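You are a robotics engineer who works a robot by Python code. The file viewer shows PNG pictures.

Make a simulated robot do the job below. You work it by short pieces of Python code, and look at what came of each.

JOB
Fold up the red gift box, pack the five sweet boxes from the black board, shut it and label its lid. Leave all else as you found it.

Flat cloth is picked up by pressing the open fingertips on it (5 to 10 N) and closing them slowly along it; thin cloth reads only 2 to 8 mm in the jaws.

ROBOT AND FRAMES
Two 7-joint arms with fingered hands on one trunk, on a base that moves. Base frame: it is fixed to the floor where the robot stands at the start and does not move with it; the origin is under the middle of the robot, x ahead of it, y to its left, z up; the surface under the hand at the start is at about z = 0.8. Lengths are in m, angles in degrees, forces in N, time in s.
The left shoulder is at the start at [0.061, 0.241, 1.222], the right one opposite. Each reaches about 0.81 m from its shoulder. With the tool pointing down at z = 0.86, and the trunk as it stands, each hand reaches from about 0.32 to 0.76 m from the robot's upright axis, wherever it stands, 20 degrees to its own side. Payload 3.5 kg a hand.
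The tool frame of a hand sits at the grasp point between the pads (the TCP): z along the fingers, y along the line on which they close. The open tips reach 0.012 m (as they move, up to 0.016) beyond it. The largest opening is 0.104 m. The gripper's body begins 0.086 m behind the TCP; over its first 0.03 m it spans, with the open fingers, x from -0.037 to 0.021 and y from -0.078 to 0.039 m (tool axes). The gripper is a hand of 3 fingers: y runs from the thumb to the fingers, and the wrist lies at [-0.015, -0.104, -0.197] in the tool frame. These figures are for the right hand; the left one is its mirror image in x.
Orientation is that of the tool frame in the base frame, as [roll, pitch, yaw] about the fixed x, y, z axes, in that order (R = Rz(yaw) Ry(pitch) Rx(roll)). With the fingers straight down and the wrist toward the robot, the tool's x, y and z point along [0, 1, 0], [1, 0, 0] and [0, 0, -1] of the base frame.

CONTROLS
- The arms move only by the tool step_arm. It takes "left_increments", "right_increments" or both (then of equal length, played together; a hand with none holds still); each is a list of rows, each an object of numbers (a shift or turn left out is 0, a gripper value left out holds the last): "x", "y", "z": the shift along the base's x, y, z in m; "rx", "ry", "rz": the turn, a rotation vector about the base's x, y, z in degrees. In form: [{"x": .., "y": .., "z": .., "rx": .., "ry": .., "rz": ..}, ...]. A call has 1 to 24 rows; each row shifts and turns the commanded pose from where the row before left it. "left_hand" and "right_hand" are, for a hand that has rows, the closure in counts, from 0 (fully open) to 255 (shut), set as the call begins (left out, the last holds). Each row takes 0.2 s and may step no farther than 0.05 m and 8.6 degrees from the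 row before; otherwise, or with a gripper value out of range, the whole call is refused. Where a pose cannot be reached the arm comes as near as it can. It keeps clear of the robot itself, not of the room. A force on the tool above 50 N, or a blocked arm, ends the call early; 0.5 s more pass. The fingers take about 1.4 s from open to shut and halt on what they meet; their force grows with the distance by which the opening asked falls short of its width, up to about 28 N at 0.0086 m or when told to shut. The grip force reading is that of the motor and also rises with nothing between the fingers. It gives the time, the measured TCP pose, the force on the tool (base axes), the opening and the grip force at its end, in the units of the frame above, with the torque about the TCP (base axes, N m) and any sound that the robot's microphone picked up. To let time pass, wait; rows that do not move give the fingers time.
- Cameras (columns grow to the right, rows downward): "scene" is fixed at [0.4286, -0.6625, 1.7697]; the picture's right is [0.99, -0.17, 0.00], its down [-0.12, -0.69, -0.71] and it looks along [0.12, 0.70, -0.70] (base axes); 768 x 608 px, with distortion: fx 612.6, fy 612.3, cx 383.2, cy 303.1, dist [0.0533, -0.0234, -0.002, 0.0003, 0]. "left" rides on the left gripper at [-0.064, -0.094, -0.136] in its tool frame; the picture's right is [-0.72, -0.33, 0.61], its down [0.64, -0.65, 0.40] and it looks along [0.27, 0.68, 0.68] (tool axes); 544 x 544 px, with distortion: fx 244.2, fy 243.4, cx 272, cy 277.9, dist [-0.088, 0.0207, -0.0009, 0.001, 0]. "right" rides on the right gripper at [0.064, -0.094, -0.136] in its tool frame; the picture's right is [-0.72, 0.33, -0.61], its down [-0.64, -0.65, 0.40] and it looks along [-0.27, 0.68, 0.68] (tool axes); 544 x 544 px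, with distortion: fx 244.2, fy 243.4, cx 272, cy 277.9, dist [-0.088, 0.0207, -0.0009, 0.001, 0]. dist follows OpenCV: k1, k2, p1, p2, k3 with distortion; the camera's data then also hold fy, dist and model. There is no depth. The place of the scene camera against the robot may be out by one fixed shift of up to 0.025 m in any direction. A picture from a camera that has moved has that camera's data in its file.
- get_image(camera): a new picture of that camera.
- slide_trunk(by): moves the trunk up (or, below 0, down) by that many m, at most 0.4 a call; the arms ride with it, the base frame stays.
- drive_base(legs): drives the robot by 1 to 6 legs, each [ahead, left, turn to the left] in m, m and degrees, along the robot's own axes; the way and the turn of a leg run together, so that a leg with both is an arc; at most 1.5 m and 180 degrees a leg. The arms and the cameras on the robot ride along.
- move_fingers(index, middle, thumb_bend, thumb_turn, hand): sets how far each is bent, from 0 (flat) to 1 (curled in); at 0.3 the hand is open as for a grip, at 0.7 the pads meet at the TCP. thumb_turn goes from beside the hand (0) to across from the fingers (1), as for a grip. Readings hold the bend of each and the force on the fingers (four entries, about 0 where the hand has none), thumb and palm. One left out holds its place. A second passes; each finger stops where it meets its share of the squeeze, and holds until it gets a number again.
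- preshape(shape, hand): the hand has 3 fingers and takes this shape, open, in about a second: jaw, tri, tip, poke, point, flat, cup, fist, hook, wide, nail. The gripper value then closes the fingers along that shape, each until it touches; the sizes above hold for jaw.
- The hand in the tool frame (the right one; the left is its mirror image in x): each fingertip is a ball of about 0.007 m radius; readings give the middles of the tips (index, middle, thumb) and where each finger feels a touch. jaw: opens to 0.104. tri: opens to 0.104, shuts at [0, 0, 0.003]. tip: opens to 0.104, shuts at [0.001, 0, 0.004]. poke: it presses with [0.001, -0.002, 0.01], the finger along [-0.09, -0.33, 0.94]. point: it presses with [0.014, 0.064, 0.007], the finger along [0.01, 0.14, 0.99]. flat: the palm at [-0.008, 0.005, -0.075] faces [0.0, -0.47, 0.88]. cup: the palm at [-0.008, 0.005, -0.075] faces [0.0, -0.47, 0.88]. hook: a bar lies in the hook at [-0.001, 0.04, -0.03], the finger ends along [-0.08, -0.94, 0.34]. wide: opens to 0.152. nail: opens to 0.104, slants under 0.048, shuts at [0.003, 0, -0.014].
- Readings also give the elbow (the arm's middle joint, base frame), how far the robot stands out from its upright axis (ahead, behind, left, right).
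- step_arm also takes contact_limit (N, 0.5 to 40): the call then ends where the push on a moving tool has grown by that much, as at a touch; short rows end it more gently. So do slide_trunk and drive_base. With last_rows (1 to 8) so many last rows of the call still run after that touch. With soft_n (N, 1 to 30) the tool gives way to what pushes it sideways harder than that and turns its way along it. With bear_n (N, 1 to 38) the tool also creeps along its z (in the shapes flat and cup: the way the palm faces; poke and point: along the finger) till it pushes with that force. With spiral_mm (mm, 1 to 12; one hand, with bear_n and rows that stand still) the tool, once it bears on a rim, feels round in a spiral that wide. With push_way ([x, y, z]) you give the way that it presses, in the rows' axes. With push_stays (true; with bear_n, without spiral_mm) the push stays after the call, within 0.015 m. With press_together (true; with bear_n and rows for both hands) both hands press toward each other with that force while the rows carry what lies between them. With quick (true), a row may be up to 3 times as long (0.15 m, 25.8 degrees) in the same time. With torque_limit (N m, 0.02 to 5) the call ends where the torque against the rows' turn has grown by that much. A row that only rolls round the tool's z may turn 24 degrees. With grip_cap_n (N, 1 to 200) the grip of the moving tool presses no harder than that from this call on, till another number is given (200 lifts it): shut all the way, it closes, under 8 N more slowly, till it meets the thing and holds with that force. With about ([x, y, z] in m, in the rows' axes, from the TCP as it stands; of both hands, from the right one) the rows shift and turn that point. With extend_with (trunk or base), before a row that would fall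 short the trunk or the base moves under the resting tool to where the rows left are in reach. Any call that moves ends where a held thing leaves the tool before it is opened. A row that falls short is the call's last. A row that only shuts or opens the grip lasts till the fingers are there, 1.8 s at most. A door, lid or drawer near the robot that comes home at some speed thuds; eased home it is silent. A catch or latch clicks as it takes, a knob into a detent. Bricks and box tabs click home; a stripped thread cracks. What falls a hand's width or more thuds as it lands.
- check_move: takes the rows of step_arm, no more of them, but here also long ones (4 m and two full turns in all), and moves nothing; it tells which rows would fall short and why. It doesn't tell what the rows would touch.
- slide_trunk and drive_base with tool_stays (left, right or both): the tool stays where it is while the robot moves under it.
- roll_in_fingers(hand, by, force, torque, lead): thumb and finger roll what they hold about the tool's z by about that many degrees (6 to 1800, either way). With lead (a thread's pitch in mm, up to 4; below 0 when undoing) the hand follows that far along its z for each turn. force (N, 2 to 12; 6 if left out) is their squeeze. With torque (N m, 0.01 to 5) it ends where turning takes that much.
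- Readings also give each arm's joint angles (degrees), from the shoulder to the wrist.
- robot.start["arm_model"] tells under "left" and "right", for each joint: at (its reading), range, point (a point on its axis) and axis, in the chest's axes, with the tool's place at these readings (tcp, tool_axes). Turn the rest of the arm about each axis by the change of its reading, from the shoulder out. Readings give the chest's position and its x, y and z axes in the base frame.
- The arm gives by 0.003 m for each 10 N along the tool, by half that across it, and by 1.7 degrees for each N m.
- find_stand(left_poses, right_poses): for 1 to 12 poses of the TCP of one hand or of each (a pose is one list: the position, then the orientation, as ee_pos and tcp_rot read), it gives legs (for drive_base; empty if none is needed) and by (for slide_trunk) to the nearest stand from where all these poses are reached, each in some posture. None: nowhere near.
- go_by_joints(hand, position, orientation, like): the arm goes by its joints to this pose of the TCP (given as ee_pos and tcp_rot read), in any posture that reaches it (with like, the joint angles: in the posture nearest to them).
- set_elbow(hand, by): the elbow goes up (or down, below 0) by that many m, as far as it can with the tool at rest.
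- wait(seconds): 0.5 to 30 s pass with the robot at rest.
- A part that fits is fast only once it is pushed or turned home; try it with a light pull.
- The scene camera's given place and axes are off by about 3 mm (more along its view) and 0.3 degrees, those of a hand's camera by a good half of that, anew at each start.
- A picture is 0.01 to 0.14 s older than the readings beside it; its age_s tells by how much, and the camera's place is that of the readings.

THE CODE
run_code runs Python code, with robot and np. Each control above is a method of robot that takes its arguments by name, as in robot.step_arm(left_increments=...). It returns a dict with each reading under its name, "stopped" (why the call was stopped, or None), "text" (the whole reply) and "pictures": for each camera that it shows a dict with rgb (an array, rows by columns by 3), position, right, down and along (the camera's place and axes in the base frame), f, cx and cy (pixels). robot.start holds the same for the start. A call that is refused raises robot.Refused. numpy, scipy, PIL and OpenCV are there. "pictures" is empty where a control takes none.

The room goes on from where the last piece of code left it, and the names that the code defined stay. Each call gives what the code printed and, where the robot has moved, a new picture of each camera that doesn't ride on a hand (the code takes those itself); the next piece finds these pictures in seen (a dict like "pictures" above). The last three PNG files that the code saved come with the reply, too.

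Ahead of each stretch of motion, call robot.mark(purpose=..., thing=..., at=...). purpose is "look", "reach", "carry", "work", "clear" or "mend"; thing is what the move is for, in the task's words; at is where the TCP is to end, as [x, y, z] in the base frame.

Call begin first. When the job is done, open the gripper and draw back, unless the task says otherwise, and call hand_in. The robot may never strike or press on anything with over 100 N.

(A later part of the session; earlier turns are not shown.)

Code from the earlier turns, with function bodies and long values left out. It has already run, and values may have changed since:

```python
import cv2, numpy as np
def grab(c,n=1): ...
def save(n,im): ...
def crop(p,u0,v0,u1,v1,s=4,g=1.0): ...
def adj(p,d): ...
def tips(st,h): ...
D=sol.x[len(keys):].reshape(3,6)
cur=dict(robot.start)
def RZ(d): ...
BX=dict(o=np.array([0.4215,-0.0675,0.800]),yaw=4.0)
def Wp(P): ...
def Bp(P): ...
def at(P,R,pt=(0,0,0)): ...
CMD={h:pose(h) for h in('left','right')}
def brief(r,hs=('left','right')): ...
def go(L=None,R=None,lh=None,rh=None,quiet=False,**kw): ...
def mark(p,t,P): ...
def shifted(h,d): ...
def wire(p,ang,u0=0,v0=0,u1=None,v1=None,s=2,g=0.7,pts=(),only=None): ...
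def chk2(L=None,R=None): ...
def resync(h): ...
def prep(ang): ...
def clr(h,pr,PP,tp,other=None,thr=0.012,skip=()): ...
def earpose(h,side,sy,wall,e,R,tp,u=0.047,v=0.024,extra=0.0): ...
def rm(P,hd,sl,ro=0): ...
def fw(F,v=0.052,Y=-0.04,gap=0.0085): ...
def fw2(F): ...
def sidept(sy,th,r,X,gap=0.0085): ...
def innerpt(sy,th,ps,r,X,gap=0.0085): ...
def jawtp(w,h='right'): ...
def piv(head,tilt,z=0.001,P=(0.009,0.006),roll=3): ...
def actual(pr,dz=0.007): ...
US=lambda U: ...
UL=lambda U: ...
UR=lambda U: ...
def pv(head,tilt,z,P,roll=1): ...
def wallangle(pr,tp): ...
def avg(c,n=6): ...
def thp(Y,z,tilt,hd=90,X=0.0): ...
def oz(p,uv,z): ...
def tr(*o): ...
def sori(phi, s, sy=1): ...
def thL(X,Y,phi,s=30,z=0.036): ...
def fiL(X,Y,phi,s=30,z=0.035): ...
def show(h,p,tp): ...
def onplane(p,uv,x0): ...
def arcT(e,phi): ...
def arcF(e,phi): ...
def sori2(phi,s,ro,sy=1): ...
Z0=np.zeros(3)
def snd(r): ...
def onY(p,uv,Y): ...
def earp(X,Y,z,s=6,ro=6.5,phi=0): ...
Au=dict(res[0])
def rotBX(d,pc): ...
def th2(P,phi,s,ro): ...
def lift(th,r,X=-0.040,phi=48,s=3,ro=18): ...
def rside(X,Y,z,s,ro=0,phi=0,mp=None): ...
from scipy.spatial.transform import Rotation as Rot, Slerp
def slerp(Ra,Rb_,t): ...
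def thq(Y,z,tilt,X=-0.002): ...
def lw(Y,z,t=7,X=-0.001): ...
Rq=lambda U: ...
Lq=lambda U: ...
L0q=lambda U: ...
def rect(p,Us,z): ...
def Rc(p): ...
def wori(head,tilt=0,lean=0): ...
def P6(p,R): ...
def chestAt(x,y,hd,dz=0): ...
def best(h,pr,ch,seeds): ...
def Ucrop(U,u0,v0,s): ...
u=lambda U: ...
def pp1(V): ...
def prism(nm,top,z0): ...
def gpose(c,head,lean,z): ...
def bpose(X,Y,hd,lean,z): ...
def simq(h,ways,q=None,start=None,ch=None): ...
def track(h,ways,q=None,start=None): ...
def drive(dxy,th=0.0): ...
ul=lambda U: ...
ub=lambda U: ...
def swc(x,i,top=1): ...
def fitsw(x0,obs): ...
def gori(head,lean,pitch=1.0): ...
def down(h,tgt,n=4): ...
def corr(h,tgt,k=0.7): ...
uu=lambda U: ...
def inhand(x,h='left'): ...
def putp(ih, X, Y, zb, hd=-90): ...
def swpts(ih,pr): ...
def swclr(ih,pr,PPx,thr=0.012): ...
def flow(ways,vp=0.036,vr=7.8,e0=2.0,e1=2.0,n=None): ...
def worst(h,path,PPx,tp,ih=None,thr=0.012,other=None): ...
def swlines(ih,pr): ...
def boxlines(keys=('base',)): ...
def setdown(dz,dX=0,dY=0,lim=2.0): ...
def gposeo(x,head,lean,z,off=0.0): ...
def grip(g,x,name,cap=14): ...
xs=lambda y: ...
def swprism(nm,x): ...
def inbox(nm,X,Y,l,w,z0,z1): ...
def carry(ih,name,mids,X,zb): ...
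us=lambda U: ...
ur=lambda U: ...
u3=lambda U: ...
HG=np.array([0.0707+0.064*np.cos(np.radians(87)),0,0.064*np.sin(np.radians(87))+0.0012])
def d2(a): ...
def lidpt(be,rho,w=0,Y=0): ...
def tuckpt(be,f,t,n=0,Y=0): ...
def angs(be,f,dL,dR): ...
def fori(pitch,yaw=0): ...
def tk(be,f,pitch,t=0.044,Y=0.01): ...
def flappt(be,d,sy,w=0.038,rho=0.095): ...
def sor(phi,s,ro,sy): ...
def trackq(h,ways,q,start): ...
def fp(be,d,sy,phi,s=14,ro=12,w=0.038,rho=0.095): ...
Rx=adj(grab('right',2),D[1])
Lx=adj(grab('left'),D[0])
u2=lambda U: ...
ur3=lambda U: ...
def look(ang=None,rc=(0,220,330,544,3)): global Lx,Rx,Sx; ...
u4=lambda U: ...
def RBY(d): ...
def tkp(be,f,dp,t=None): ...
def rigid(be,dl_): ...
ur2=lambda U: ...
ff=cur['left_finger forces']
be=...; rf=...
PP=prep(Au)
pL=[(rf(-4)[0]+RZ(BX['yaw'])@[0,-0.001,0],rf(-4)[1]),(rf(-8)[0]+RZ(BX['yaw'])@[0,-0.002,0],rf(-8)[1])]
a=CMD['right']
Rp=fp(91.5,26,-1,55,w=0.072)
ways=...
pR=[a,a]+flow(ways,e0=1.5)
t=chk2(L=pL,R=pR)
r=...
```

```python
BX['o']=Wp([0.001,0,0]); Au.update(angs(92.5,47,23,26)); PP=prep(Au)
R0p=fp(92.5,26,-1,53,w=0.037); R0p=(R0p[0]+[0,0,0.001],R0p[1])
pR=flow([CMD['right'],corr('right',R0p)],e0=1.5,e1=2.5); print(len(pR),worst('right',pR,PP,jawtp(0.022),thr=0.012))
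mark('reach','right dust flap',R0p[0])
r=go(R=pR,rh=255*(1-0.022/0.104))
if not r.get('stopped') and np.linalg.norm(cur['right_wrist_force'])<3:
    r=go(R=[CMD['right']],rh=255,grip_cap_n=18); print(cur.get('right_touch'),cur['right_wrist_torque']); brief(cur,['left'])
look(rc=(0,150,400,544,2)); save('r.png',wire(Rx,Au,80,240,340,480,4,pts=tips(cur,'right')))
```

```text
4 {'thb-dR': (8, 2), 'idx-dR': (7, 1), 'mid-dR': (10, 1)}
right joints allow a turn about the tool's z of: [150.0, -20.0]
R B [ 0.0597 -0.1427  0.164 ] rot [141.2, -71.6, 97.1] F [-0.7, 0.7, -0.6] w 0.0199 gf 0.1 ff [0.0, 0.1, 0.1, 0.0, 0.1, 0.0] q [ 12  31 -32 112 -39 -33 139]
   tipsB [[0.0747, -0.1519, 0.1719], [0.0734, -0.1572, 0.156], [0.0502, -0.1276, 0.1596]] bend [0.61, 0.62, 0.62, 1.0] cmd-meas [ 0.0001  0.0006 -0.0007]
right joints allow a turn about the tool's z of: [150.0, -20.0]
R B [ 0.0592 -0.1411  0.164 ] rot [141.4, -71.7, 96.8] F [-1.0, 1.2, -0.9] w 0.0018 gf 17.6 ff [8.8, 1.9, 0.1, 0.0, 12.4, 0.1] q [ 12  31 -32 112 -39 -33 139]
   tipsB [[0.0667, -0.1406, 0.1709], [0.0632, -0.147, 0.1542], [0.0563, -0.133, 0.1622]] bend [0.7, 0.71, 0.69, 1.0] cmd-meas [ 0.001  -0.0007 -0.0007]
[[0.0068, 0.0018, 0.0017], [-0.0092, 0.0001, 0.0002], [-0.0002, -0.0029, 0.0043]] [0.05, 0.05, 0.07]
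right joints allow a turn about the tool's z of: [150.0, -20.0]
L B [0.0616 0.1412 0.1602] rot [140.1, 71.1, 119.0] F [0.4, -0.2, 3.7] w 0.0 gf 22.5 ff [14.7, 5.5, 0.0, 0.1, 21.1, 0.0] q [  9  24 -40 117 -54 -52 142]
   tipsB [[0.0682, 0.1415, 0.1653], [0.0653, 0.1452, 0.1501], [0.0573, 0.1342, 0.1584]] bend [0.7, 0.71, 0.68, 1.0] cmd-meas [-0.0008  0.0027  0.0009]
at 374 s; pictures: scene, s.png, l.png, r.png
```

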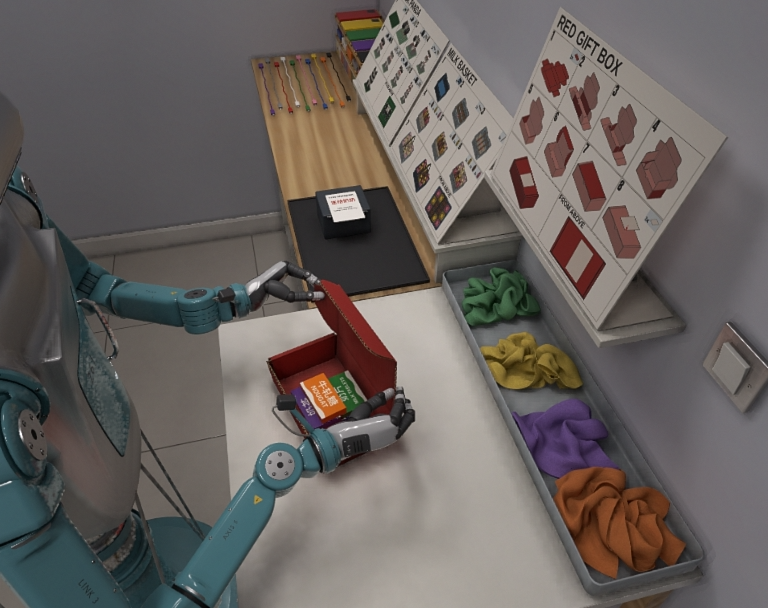

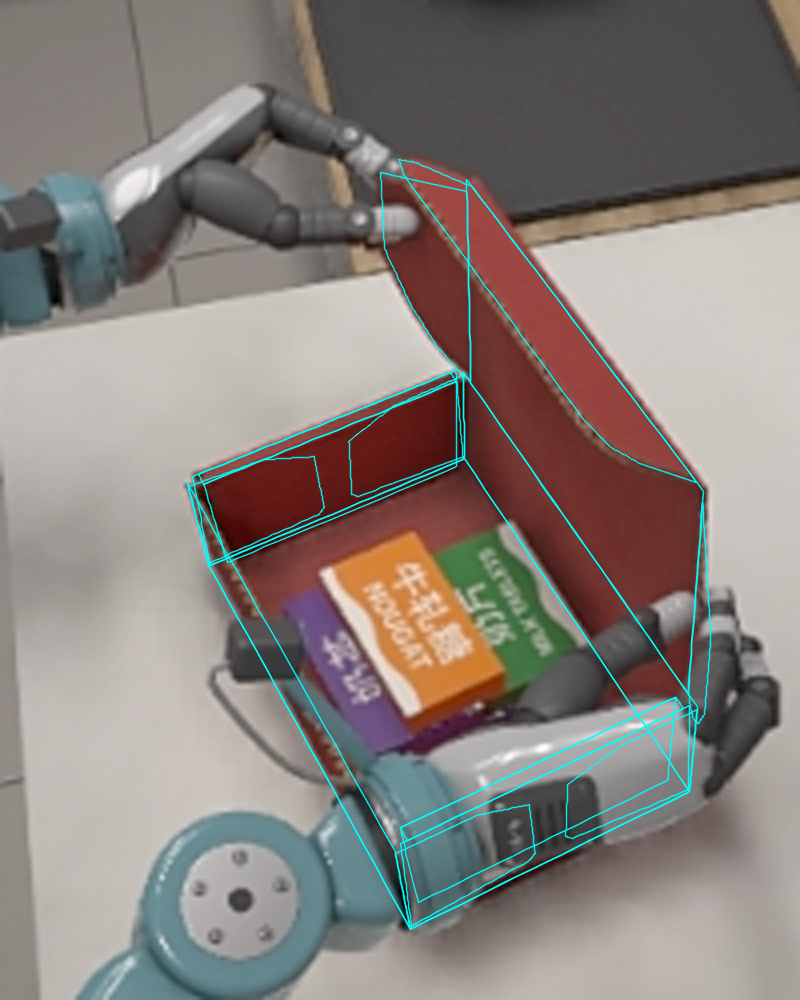

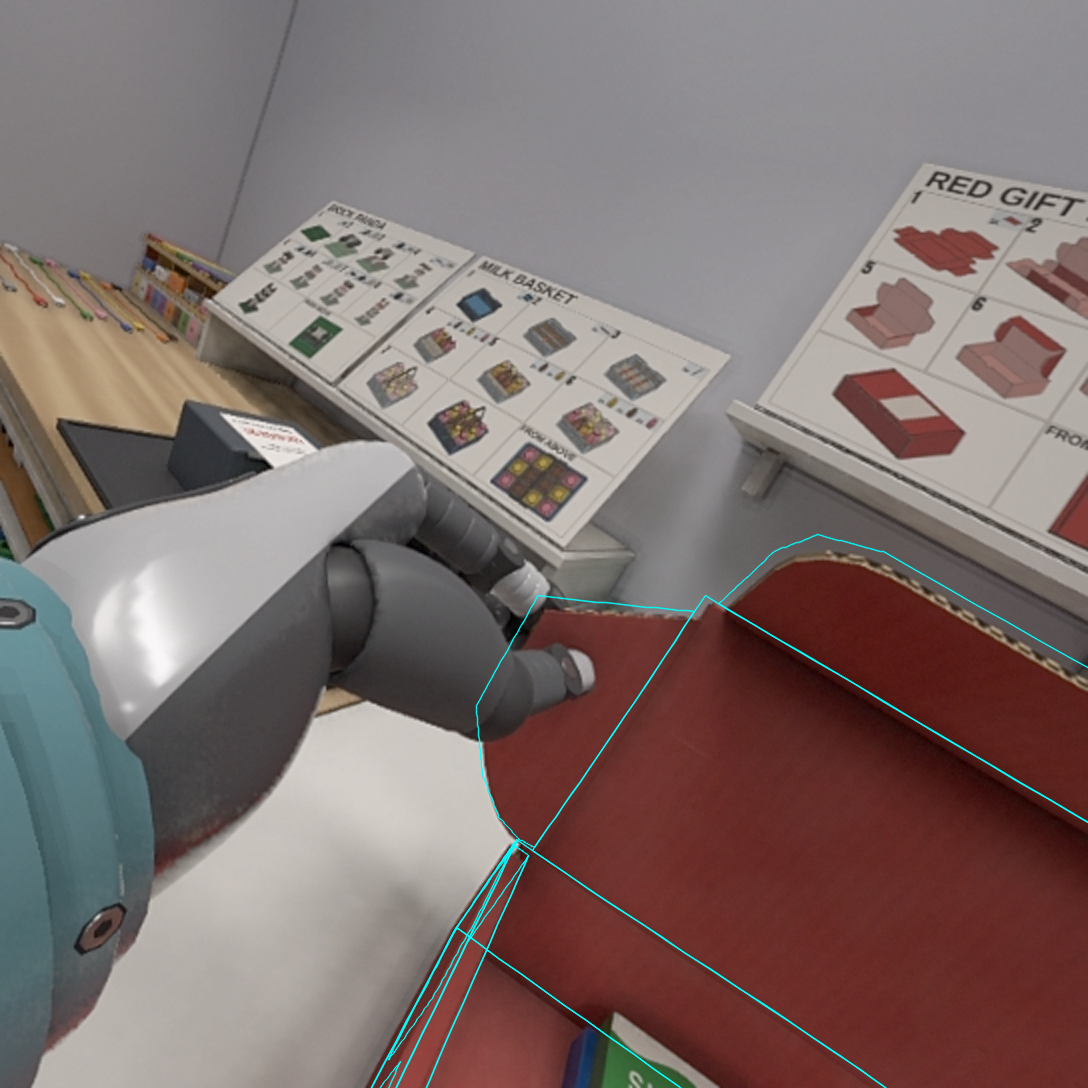

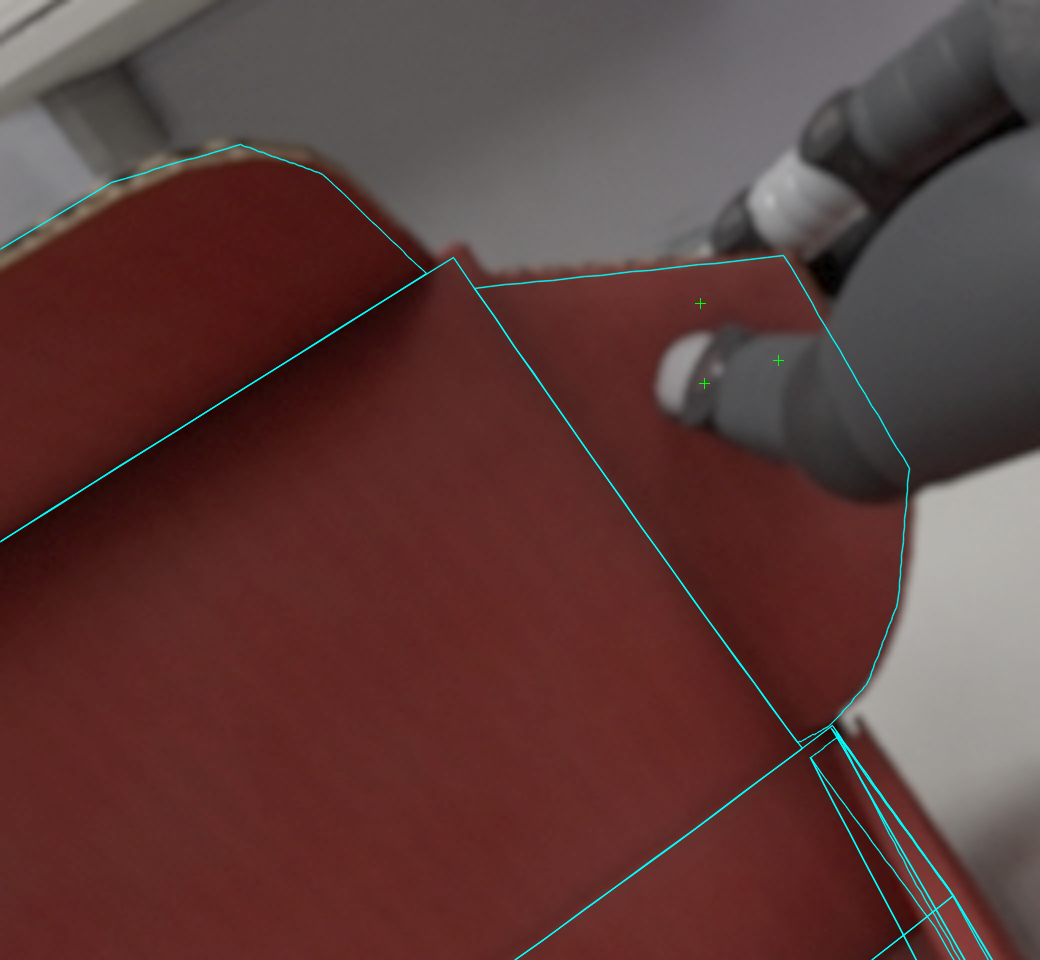

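```python
resync('left'); resync('right'); be=92.5
HS={'left':1,'right':-1}
def pinpt(h): T=np.array(cur[h+'_fingertips']); return (T[:2].mean(0)+T[2])/2
def flapstate(h,be):
    pr=CMD[h]; P=Bp(pr[0]+pr[1]@pinpt(h))-HG; rho=P@d2(180-be); n=P@d2(270-be); y=HS[h]*P[1]-0.1076
    return rho,np.hypot(n,y),np.degrees(np.arctan2(n,y))
def flappose(h,st,R0,be0,be,d,dphi,dpitch=0):
    Q=Rot.from_rotvec(RZ(BX['yaw'])@d2(180-be0)*np.radians(HS[h]*dphi)).as_matrix(); R=RBY(dpitch)@Q@R0
    return (Wp(flappt(be,d,HS[h],st[1],st[0]))-R@pinpt(h),R)
ST={h:flapstate(h,be) for h in HS}; RS={h:CMD[h][1] for h in HS}; print(ST)
DP={'left':21,'right':19}
pA={h:[flappose(h,ST[h],RS[h],be,be,ST[h][2]+DP[h]*s,DP[h]*s) for s in (0.14,0.47,0.82,1)] for h in HS}
pB={h:[flappose(h,ST[h],RS[h],be,be,d,DP[h]) for d in (49,54,62,71,79,84)] for h in HS}
pC={h:[flappose(h,ST[h],RS[h],be,b_,100,DP[h]) for b_ in (92,80,68,55,42)] for h in HS}
t=chk2(L=pA['left']+pB['left']+pC['left'],R=pA['right']+pB['right']+pC['right']); print(t[:400])
if 'every row' in t:
    mark('work','dust flaps',pC['left'][0][0])
    r=go(L=pA['left'],R=pA['right']); print(cur['left_wrist_torque'],cur['right_wrist_torque'])
    if not r.get('stopped'):
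        r=go(L=pB['left'],R=pB['right'],grip_cap_n=8); print(cur['left_wrist_torque'],cur['right_wrist_torque'])
look(angs(be,47,80,80),rc=(0,150,400,544,2))
```

```text
{'left': (np.float64(0.0928926793263133), np.float64(0.036248203686512), np.float64(25.941809204316655)), 'right': (np.float64(0.09599416913786982), np.float64(0.0359019410760477), np.float64(28.657600405619508))}
every row is in reach
left fingertips at the last pose, as now bent (base frame): [[0.402, 0.135, 0.909], [0.397, 0.137, 0.894], [0.398, 0.124, 0.902]]
right fingertips at the last pose, as now bent (base frame): [[0.471, -0.065, 0.911], [0.468, -0.07, 0.895], [0.461, -0.056, 0.904]]
left joints allow a turn about the tool's z of: [140.0, -20.0] | right joints allow a turn about the tool's z of: [60.0, -330.0]
L B [0.0499 0.1329 0.1626] rot [139.9, 70.3, 139.7] F [-0.2, -1.4, -1.8] w 0.0 gf 22.0 ff [15.9, 5.6, 0.0, 0.1, 23.0, 0.0] q [  9   6 -43 109 -73 -72 141]
   tipsB [[0.0559, 0.1355, 0.1677], [0.0534, 0.1382, 0.1522], [0.0489, 0.1254, 0.1595]] bend [0.7, 0.71, 0.68, 1.0] cmd-meas [-0.      0.0016 -0.0013]
R B [ 0.0501 -0.1341  0.1641] rot [140.3, -71.0, 79.2] F [0.3, 2.6, -0.5] w 0.0 gf 17.9 ff [11.5, 4.1, 0.1, 0.0, 16.6, 0.0] q [  8  15 -33 113 -57 -52 138]
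   tipsB [[0.0566, -0.1363, 0.1689], [0.0521, -0.1416, 0.1543], [0.0502, -0.1269, 0.1617]] bend [0.7, 0.71, 0.7, 1.0] cmd-meas [-0.0006  0.0001 -0.0003]
[-0.15, 0.0, -0.18] [0.08, 0.03, 0.06]
left joints allow a turn about the tool's z of: [350.0, -10.0] | right joints allow a turn about the tool's z of: [50.0, -340.0]
L B [0.0405 0.1145 0.1619] rot [138.9, 70.3, 139.2] F [-1.8, 2.7, 0.7] w 0.0 gf 8.0 ff [7.2, 2.2, 0.0, 0.0, 6.3, 0.1] q [  9   3 -45 107 -76 -73 142]
   tipsB [[0.0479, 0.1178, 0.1684], [0.0423, 0.1203, 0.152], [0.0399, 0.1065, 0.1581]] bend [0.69, 0.71, 0.69, 1.0] cmd-meas [ 0.0006 -0.0009 -0.0002]
R B [ 0.04   -0.1166  0.1637] rot [140.2, -70.9, 78.9] F [1.2, -3.4, -0.3] w 0.0 gf 7.4 ff [10.3, 1.1, 0.0, 0.0, 6.8, 0.0] q [  7  13 -34 114 -60 -53 137]
   tipsB [[0.0485, -0.1206, 0.1694], [0.0416, -0.1234, 0.1535], [0.0403, -0.1086, 0.1614]] bend [0.67, 0.71, 0.7, 1.0] cmd-meas [-0.0007  0.0032  0.0005]
[-0.03, 0.01, 0.04] [0.03, -0.01, -0.09]
at 377 s; pictures: scene, s.png, l.png, r.png
```

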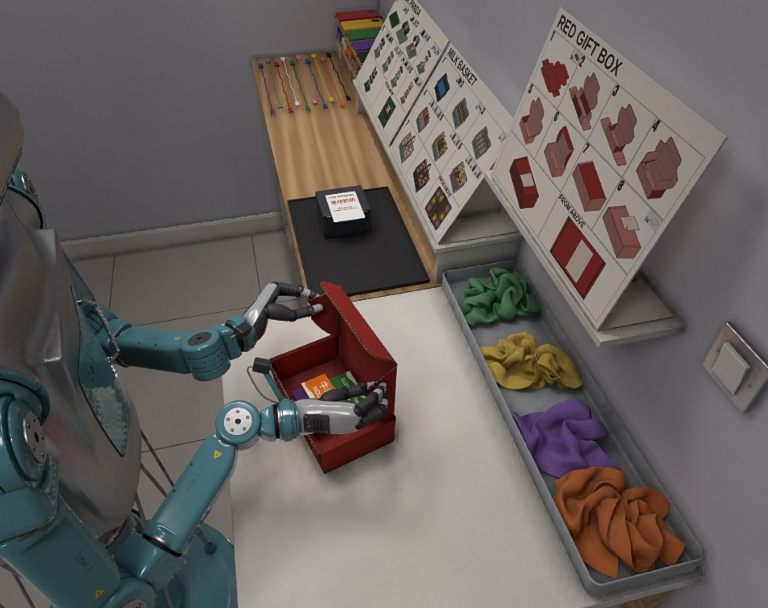

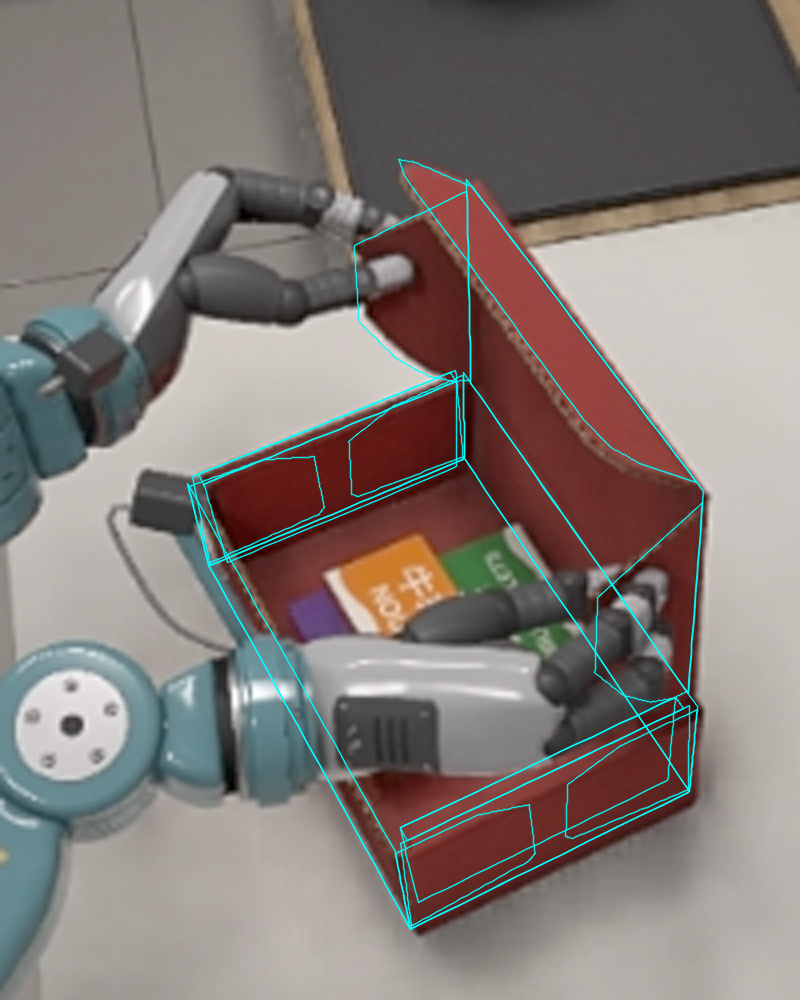

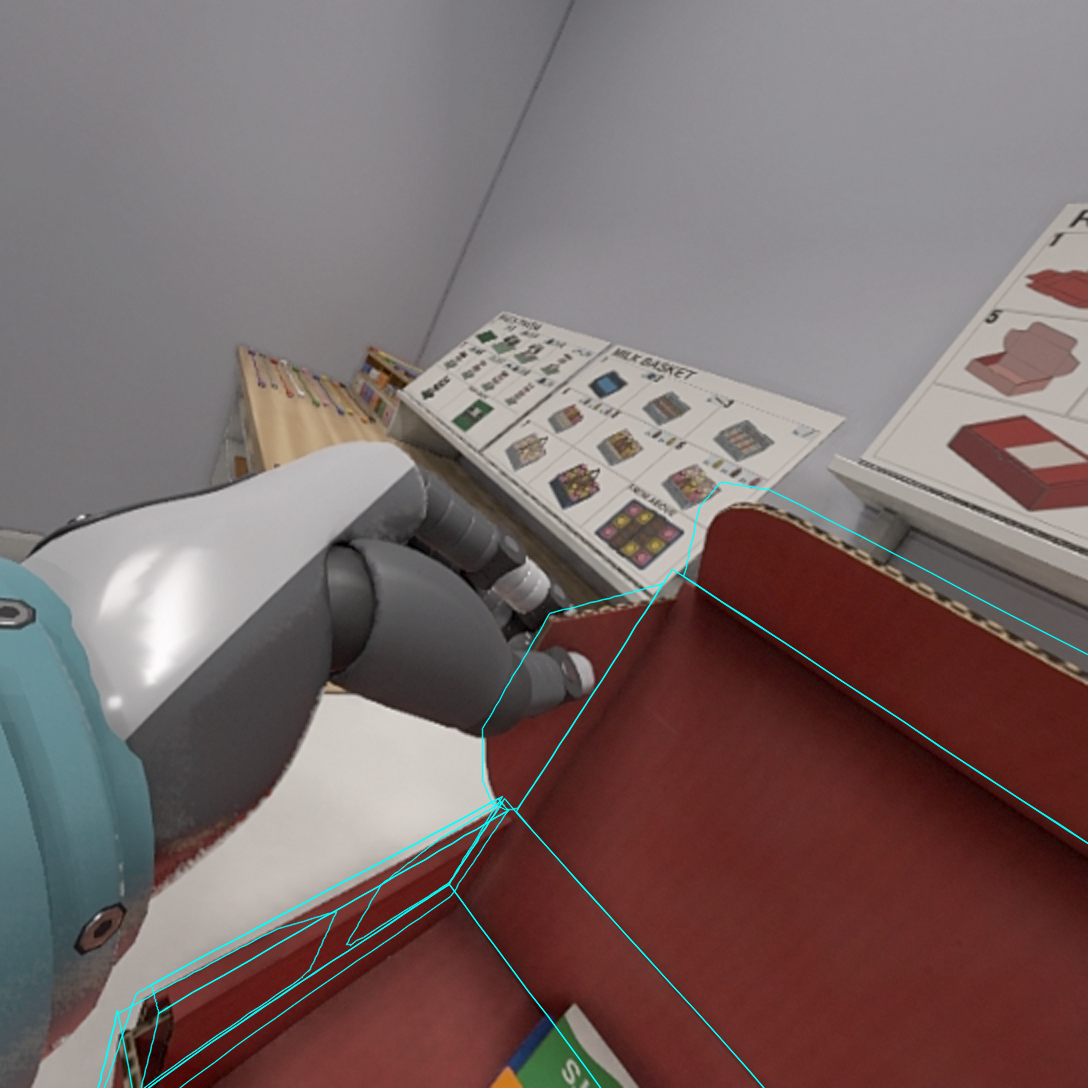

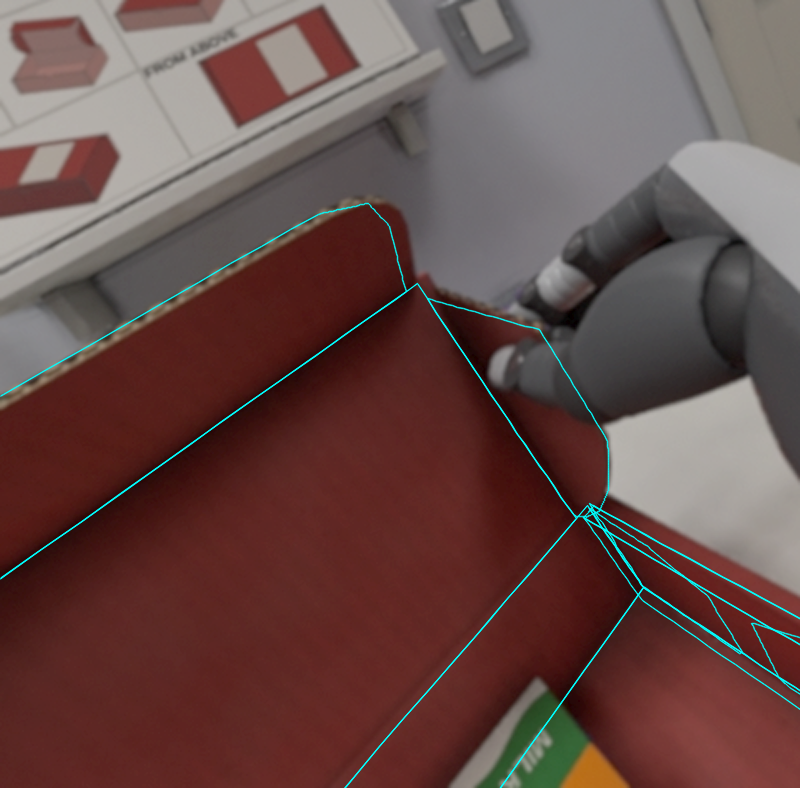

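```python
pB={h:[flappose(h,ST[h],RS[h],be,be,d,DP[h]) for d in (90,98,103)] for h in HS}
r=go(L=pB['left'],R=pB['right']); print(cur['left_wrist_torque'],cur['right_wrist_torque'])
BX['o']=Wp([0.001,-0.003,0])
Sx=adj(grab('scene',6),D[2]); Rx=adj(grab('right',2),D[1]); Lx=adj(grab('left'),D[0]); A_=angs(be,48,98,98)
save('s.png',wire(Sx,A_,280,270,410,450,6,only=['dL','dR','lid','base'])); save('l.png',np.hstack([wire(Lx,A_,200,260,380,470,3,0.5),crop(Lx,200,260,380,470,3,0.5)])); save('r.png',np.hstack([wire(Rx,A_,170,260,350,470,3,0.5),crop(Rx,170,260,350,470,3,0.5)]))
```

```text
left joints allow a turn about the tool's z of: [350.0, -10.0] | right joints allow a turn about the tool's z of: [40.0, -340.0]
L B [0.041  0.1031 0.1624] rot [138.8, 70.0, 139.7] F [-1.8, 7.4, -0.5] w 0.0005 gf 8.0 ff [14.2, 2.2, 0.0, 0.0, 9.2, 0.0] q [  9   1 -45 105 -78 -74 142]
   tipsB [[0.0494, 0.107, 0.1695], [0.0441, 0.1088, 0.1512], [0.0403, 0.0924, 0.1593]] bend [0.68, 0.71, 0.68, 1.0] cmd-meas [ 0.0005 -0.0018 -0.0002]
R B [ 0.0393 -0.1051  0.1649] rot [140.3, -70.9, 78.4] F [2.6, -8.0, 0.8] w 0.0 gf 8.3 ff [13.3, 2.8, 0.0, 0.0, 8.3, 0.1] q [  8  12 -37 113 -62 -56 138]
   tipsB [[0.0468, -0.1107, 0.1707], [0.0418, -0.1119, 0.1549], [0.0389, -0.0969, 0.1634]] bend [0.66, 0.71, 0.7, 1.0] cmd-meas [-0.0002  0.0045 -0.0001]
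[-0.09, -0.04, 0.23] [0.04, 0.0, -0.24]
at 378 s; pictures: scene, s.png, l.png, r.png
```

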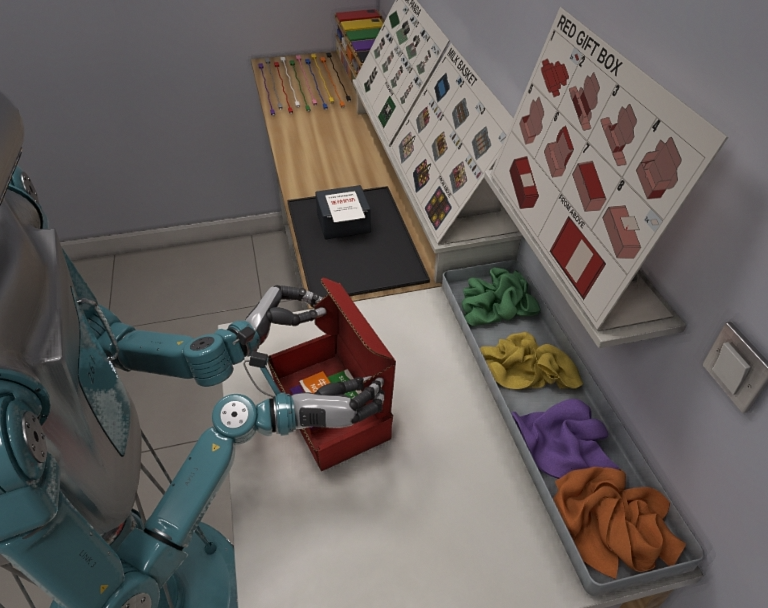

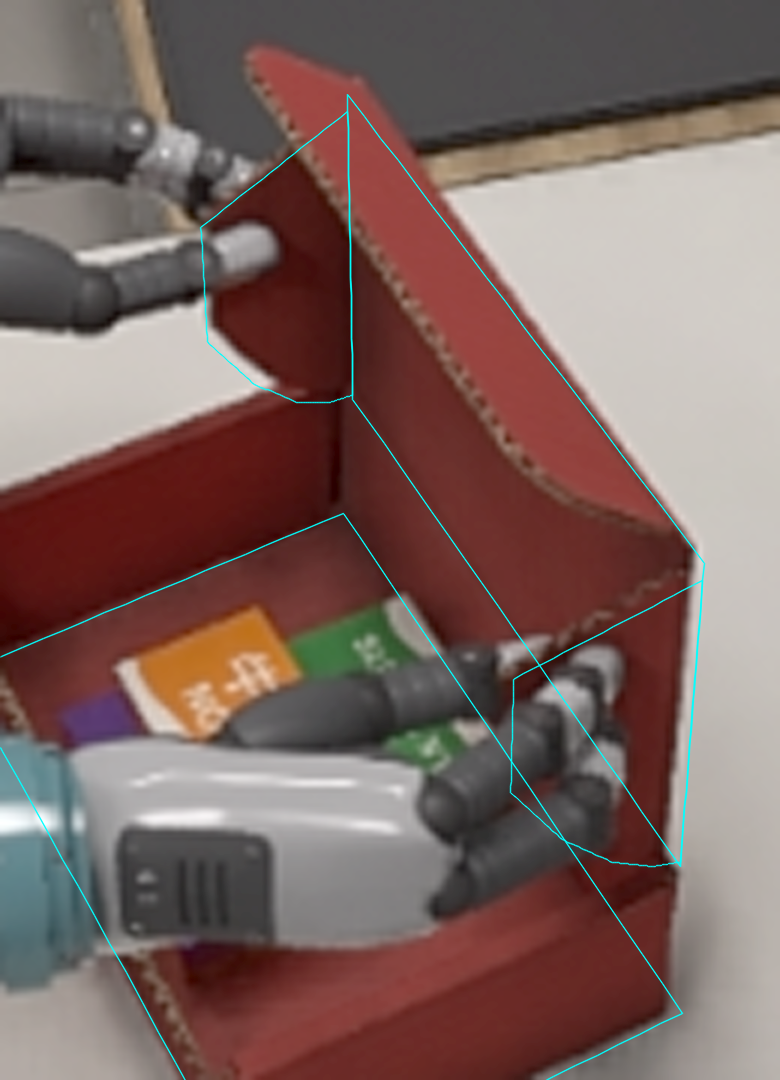

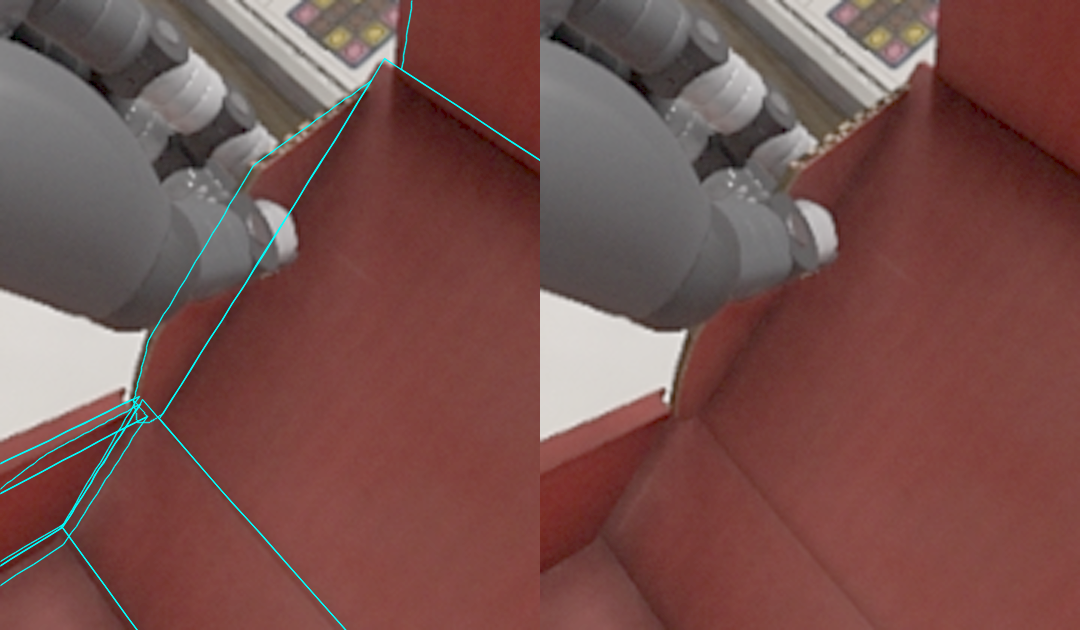

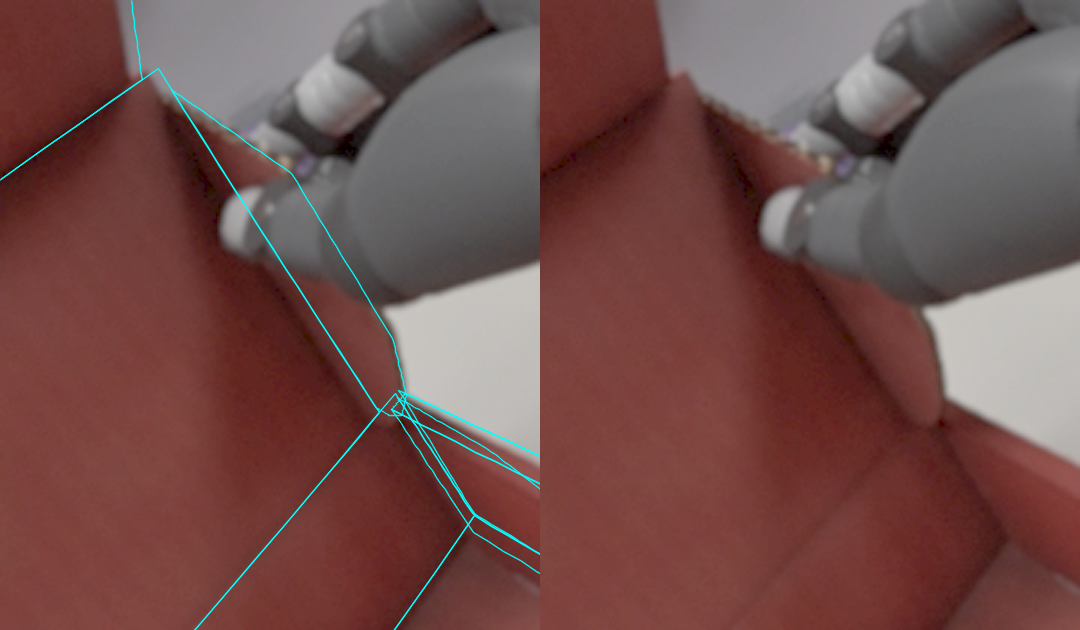

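```python
BX['o']=Wp([-0.001,0.003,0])
bs=[90,84,76,67,58,50,43,40]
pC={h:[flappose(h,ST[h],RS[h],be,b_,104,DP[h]) for b_ in bs] for h in HS}
print(Bp(CMD['left'][0]).round(4),Bp(pC['left'][0][0]).round(4),Bp(CMD['right'][0]).round(4),Bp(pC['right'][0][0]).round(4))
P40=prep(angs(40,47,98,98))
for h in HS: print({k:v for k,v in clr(h,pC[h][-1],P40,np.array(cur[h+'_fingertips']),thr=0.02).items() if '-d' not in k})
t=chk2(L=pC['left'],R=pC['right']); print(t[:100])
if 'every row' in t:
    mark('work','lid',pC['left'][-1][0])
    r=go(L=pC['left'][:4],R=pC['right'][:4]); print(cur['left_wrist_torque'],cur['right_wrist_torque'])
Sx=adj(grab('scene',6),D[2]); Rx=adj(grab('right',2),D[1]); Lx=adj(grab('left'),D[0]); A_=angs(67,48,98,98)
save('s.png',wire(Sx,A_,250,270,410,480,5,only=['dL','dR','lid','base'])); save('l.png',np.hstack([wire(Lx,A_,170,260,350,470,3,0.5),crop(Lx,170,260,350,470,3,0.5)])); save('r.png',np.hstack([wire(Rx,A_,190,260,370,470,3,0.5),crop(Rx,190,260,370,470,3,0.5)]))
```

```text
[0.0409 0.1012 0.1622] [0.0364 0.1018 0.1606] [ 0.0405 -0.1009  0.1648] [ 0.0369 -0.1     0.1629]
{'idx-lid': 16, 'mid-oL': 14, 'mid-sL': 13, 'mid-iL': 13, 'thbP-tuck': 16}
{'idx-lid': 18, 'mid-oR': 17, 'mid-sR': 16, 'mid-iR': 16, 'thbP-tuck': 16}
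every row is in reach
left fingertips at the last pose, as now bent (base frame): [[0.402, 0.136, 0.
left joints allow a turn about the tool's z of: [140.0, -10.0] | right joints allow a turn about the tool's z of: [50.0, -340.0]
L B [0.0037 0.1032 0.1409] rot [138.2, 70.4, 139.1] F [-3.6, 6.1, 1.8] w 0.0009 gf 7.7 ff [15.0, 0.5, 0.0, 0.0, 8.4, 0.0] q [  4   2 -49 106 -83 -76 147]
   tipsB [[0.0127, 0.1077, 0.1482], [0.0065, 0.1082, 0.1301], [0.0029, 0.0931, 0.1361]] bend [0.67, 0.71, 0.68, 1.0] cmd-meas [-0.0003 -0.0016 -0.0014]
R B [ 0.002  -0.1017  0.1436] rot [138.9, -71.2, 80.0] F [2.5, -5.8, 4.7] w 0.0 gf 7.9 ff [11.8, 1.7, 0.0, 0.0, 7.2, 0.0] q [  1  14 -39 115 -69 -56 144]
   tipsB [[0.011, -0.108, 0.1505], [0.0046, -0.1085, 0.1336], [0.0025, -0.0938, 0.1415]] bend [0.65, 0.71, 0.7, 1.0] cmd-meas [-0.0004  0.0017 -0.0019]
[-0.09, -0.17, 0.21] [0.1, -0.09, -0.17]
at 379 s; pictures: scene, s.png, l.png, r.png
```

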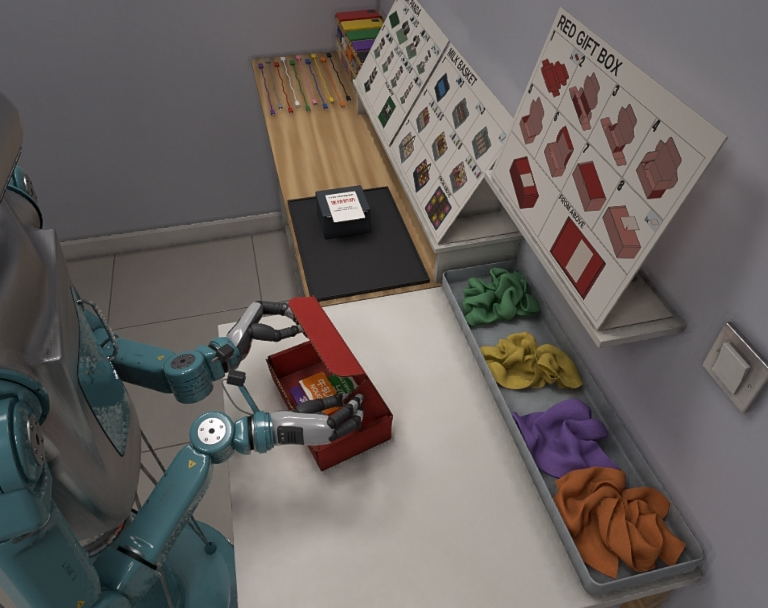

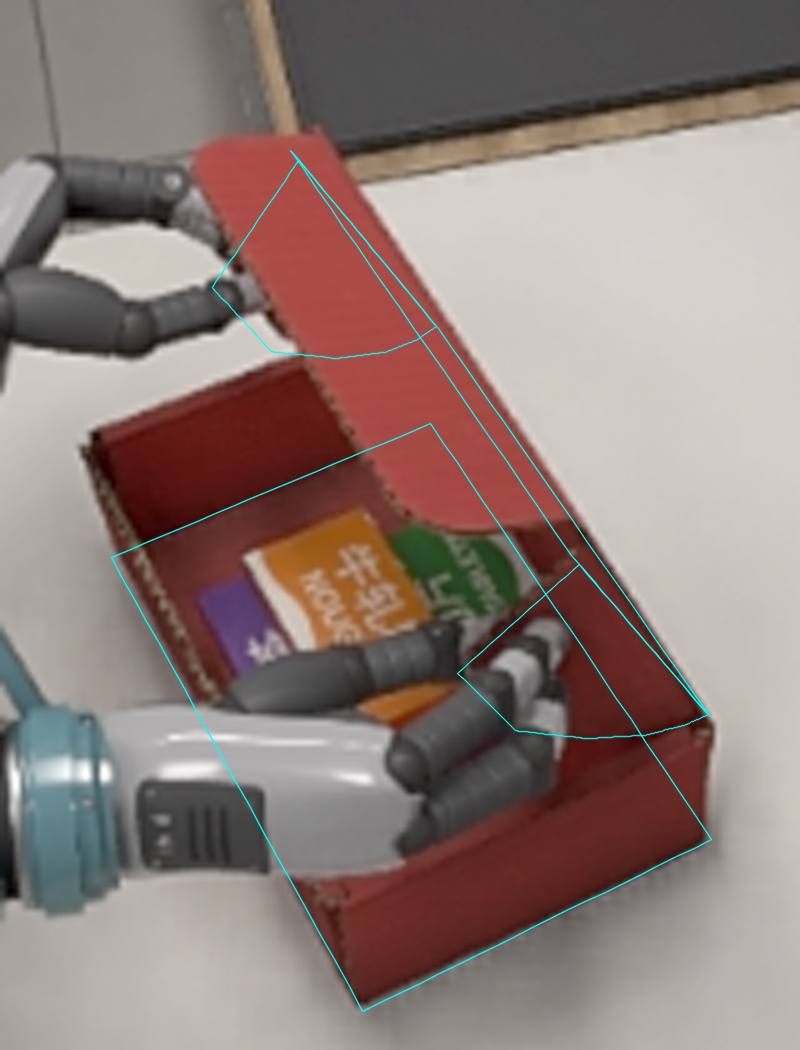

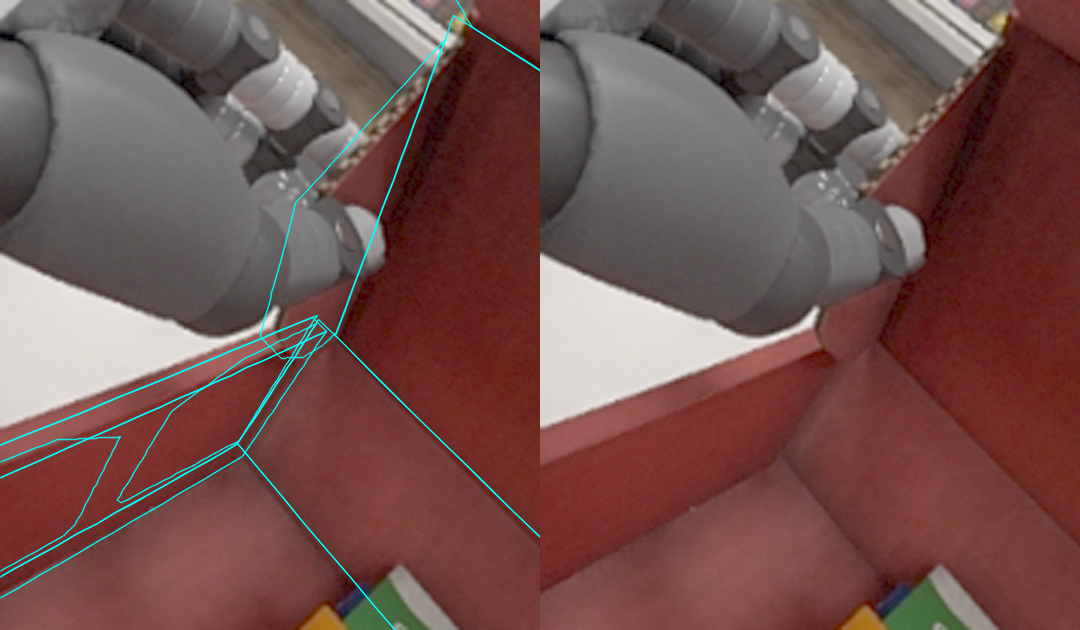

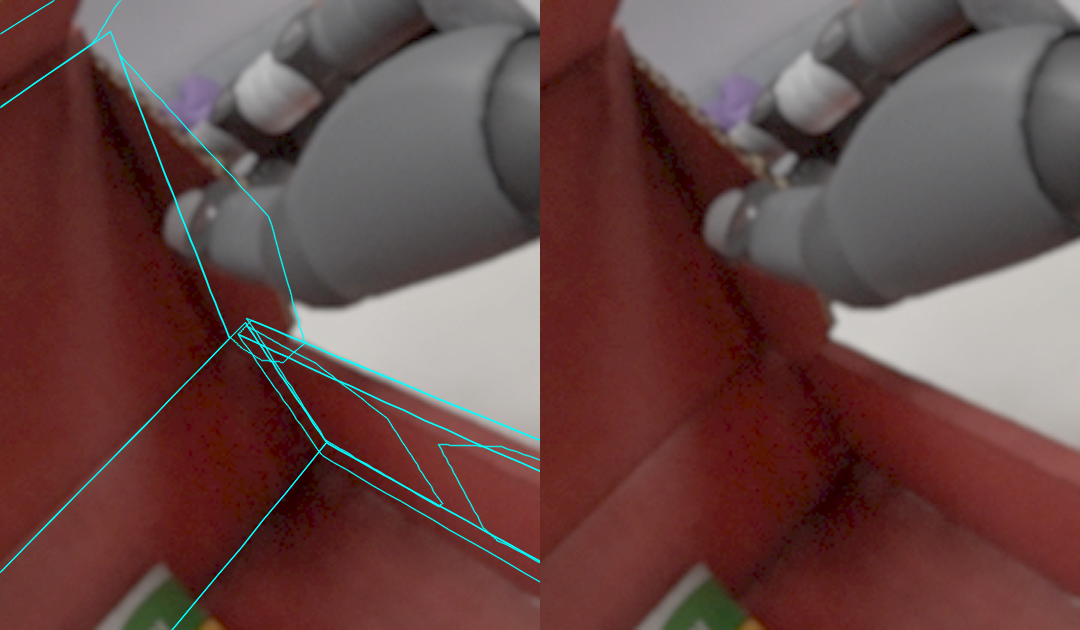

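```python
r=go(L=pC['left'][4:],R=pC['right'][4:]); print(cur['left_wrist_torque'],cur['right_wrist_torque'])
Sx=adj(grab('scene',6),D[2]); Rx=adj(grab('right',2),D[1]); Lx=adj(grab('left'),D[0]); A_=angs(44,48,98,98)
save('s.png',wire(Sx,A_,250,290,410,480,6,only=['dL','dR','lid','base','tuck'])); save('l.png',wire(Lx,A_,100,150,544,544,2,0.5)); save('r.png',wire(Rx,A_,0,150,444,544,2,0.5))
```

```text
left joints allow a turn about the tool's z of: [140.0, -20.0] | right joints allow a turn about the tool's z of: [70.0, -330.0]
L B [-0.0232  0.1032  0.1019] rot [138.4, 70.4, 139.1] F [-3.7, 5.7, 1.0] w 0.0004 gf 7.7 ff [13.6, 0.3, 0.1, 0.0, 7.6, 0.1] q [  1   4 -52 101 -86 -78 155]
   tipsB [[-0.0142, 0.1077, 0.1091], [-0.0219, 0.1074, 0.0913], [-0.0243, 0.0934, 0.099]] bend [0.67, 0.71, 0.68, 1.0] cmd-meas [ 0.0014 -0.001  -0.0014]
R B [-0.0247 -0.1014  0.1044] rot [138.9, -71.2, 80.0] F [1.2, -6.7, 4.1] w 0.0 gf 7.9 ff [12.1, 1.2, 0.0, 0.1, 7.2, 0.1] q [ -3  16 -40 111 -77 -55 155]
   tipsB [[-0.0157, -0.1078, 0.1113], [-0.022, -0.1082, 0.0944], [-0.0242, -0.0935, 0.1023]] bend [0.65, 0.71, 0.7, 1.0] cmd-meas [-0.      0.0016 -0.0025]
[-0.05, -0.13, 0.19] [0.11, -0.07, -0.19]
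at 381 s; pictures: scene, s.png, l.png, r.png
```

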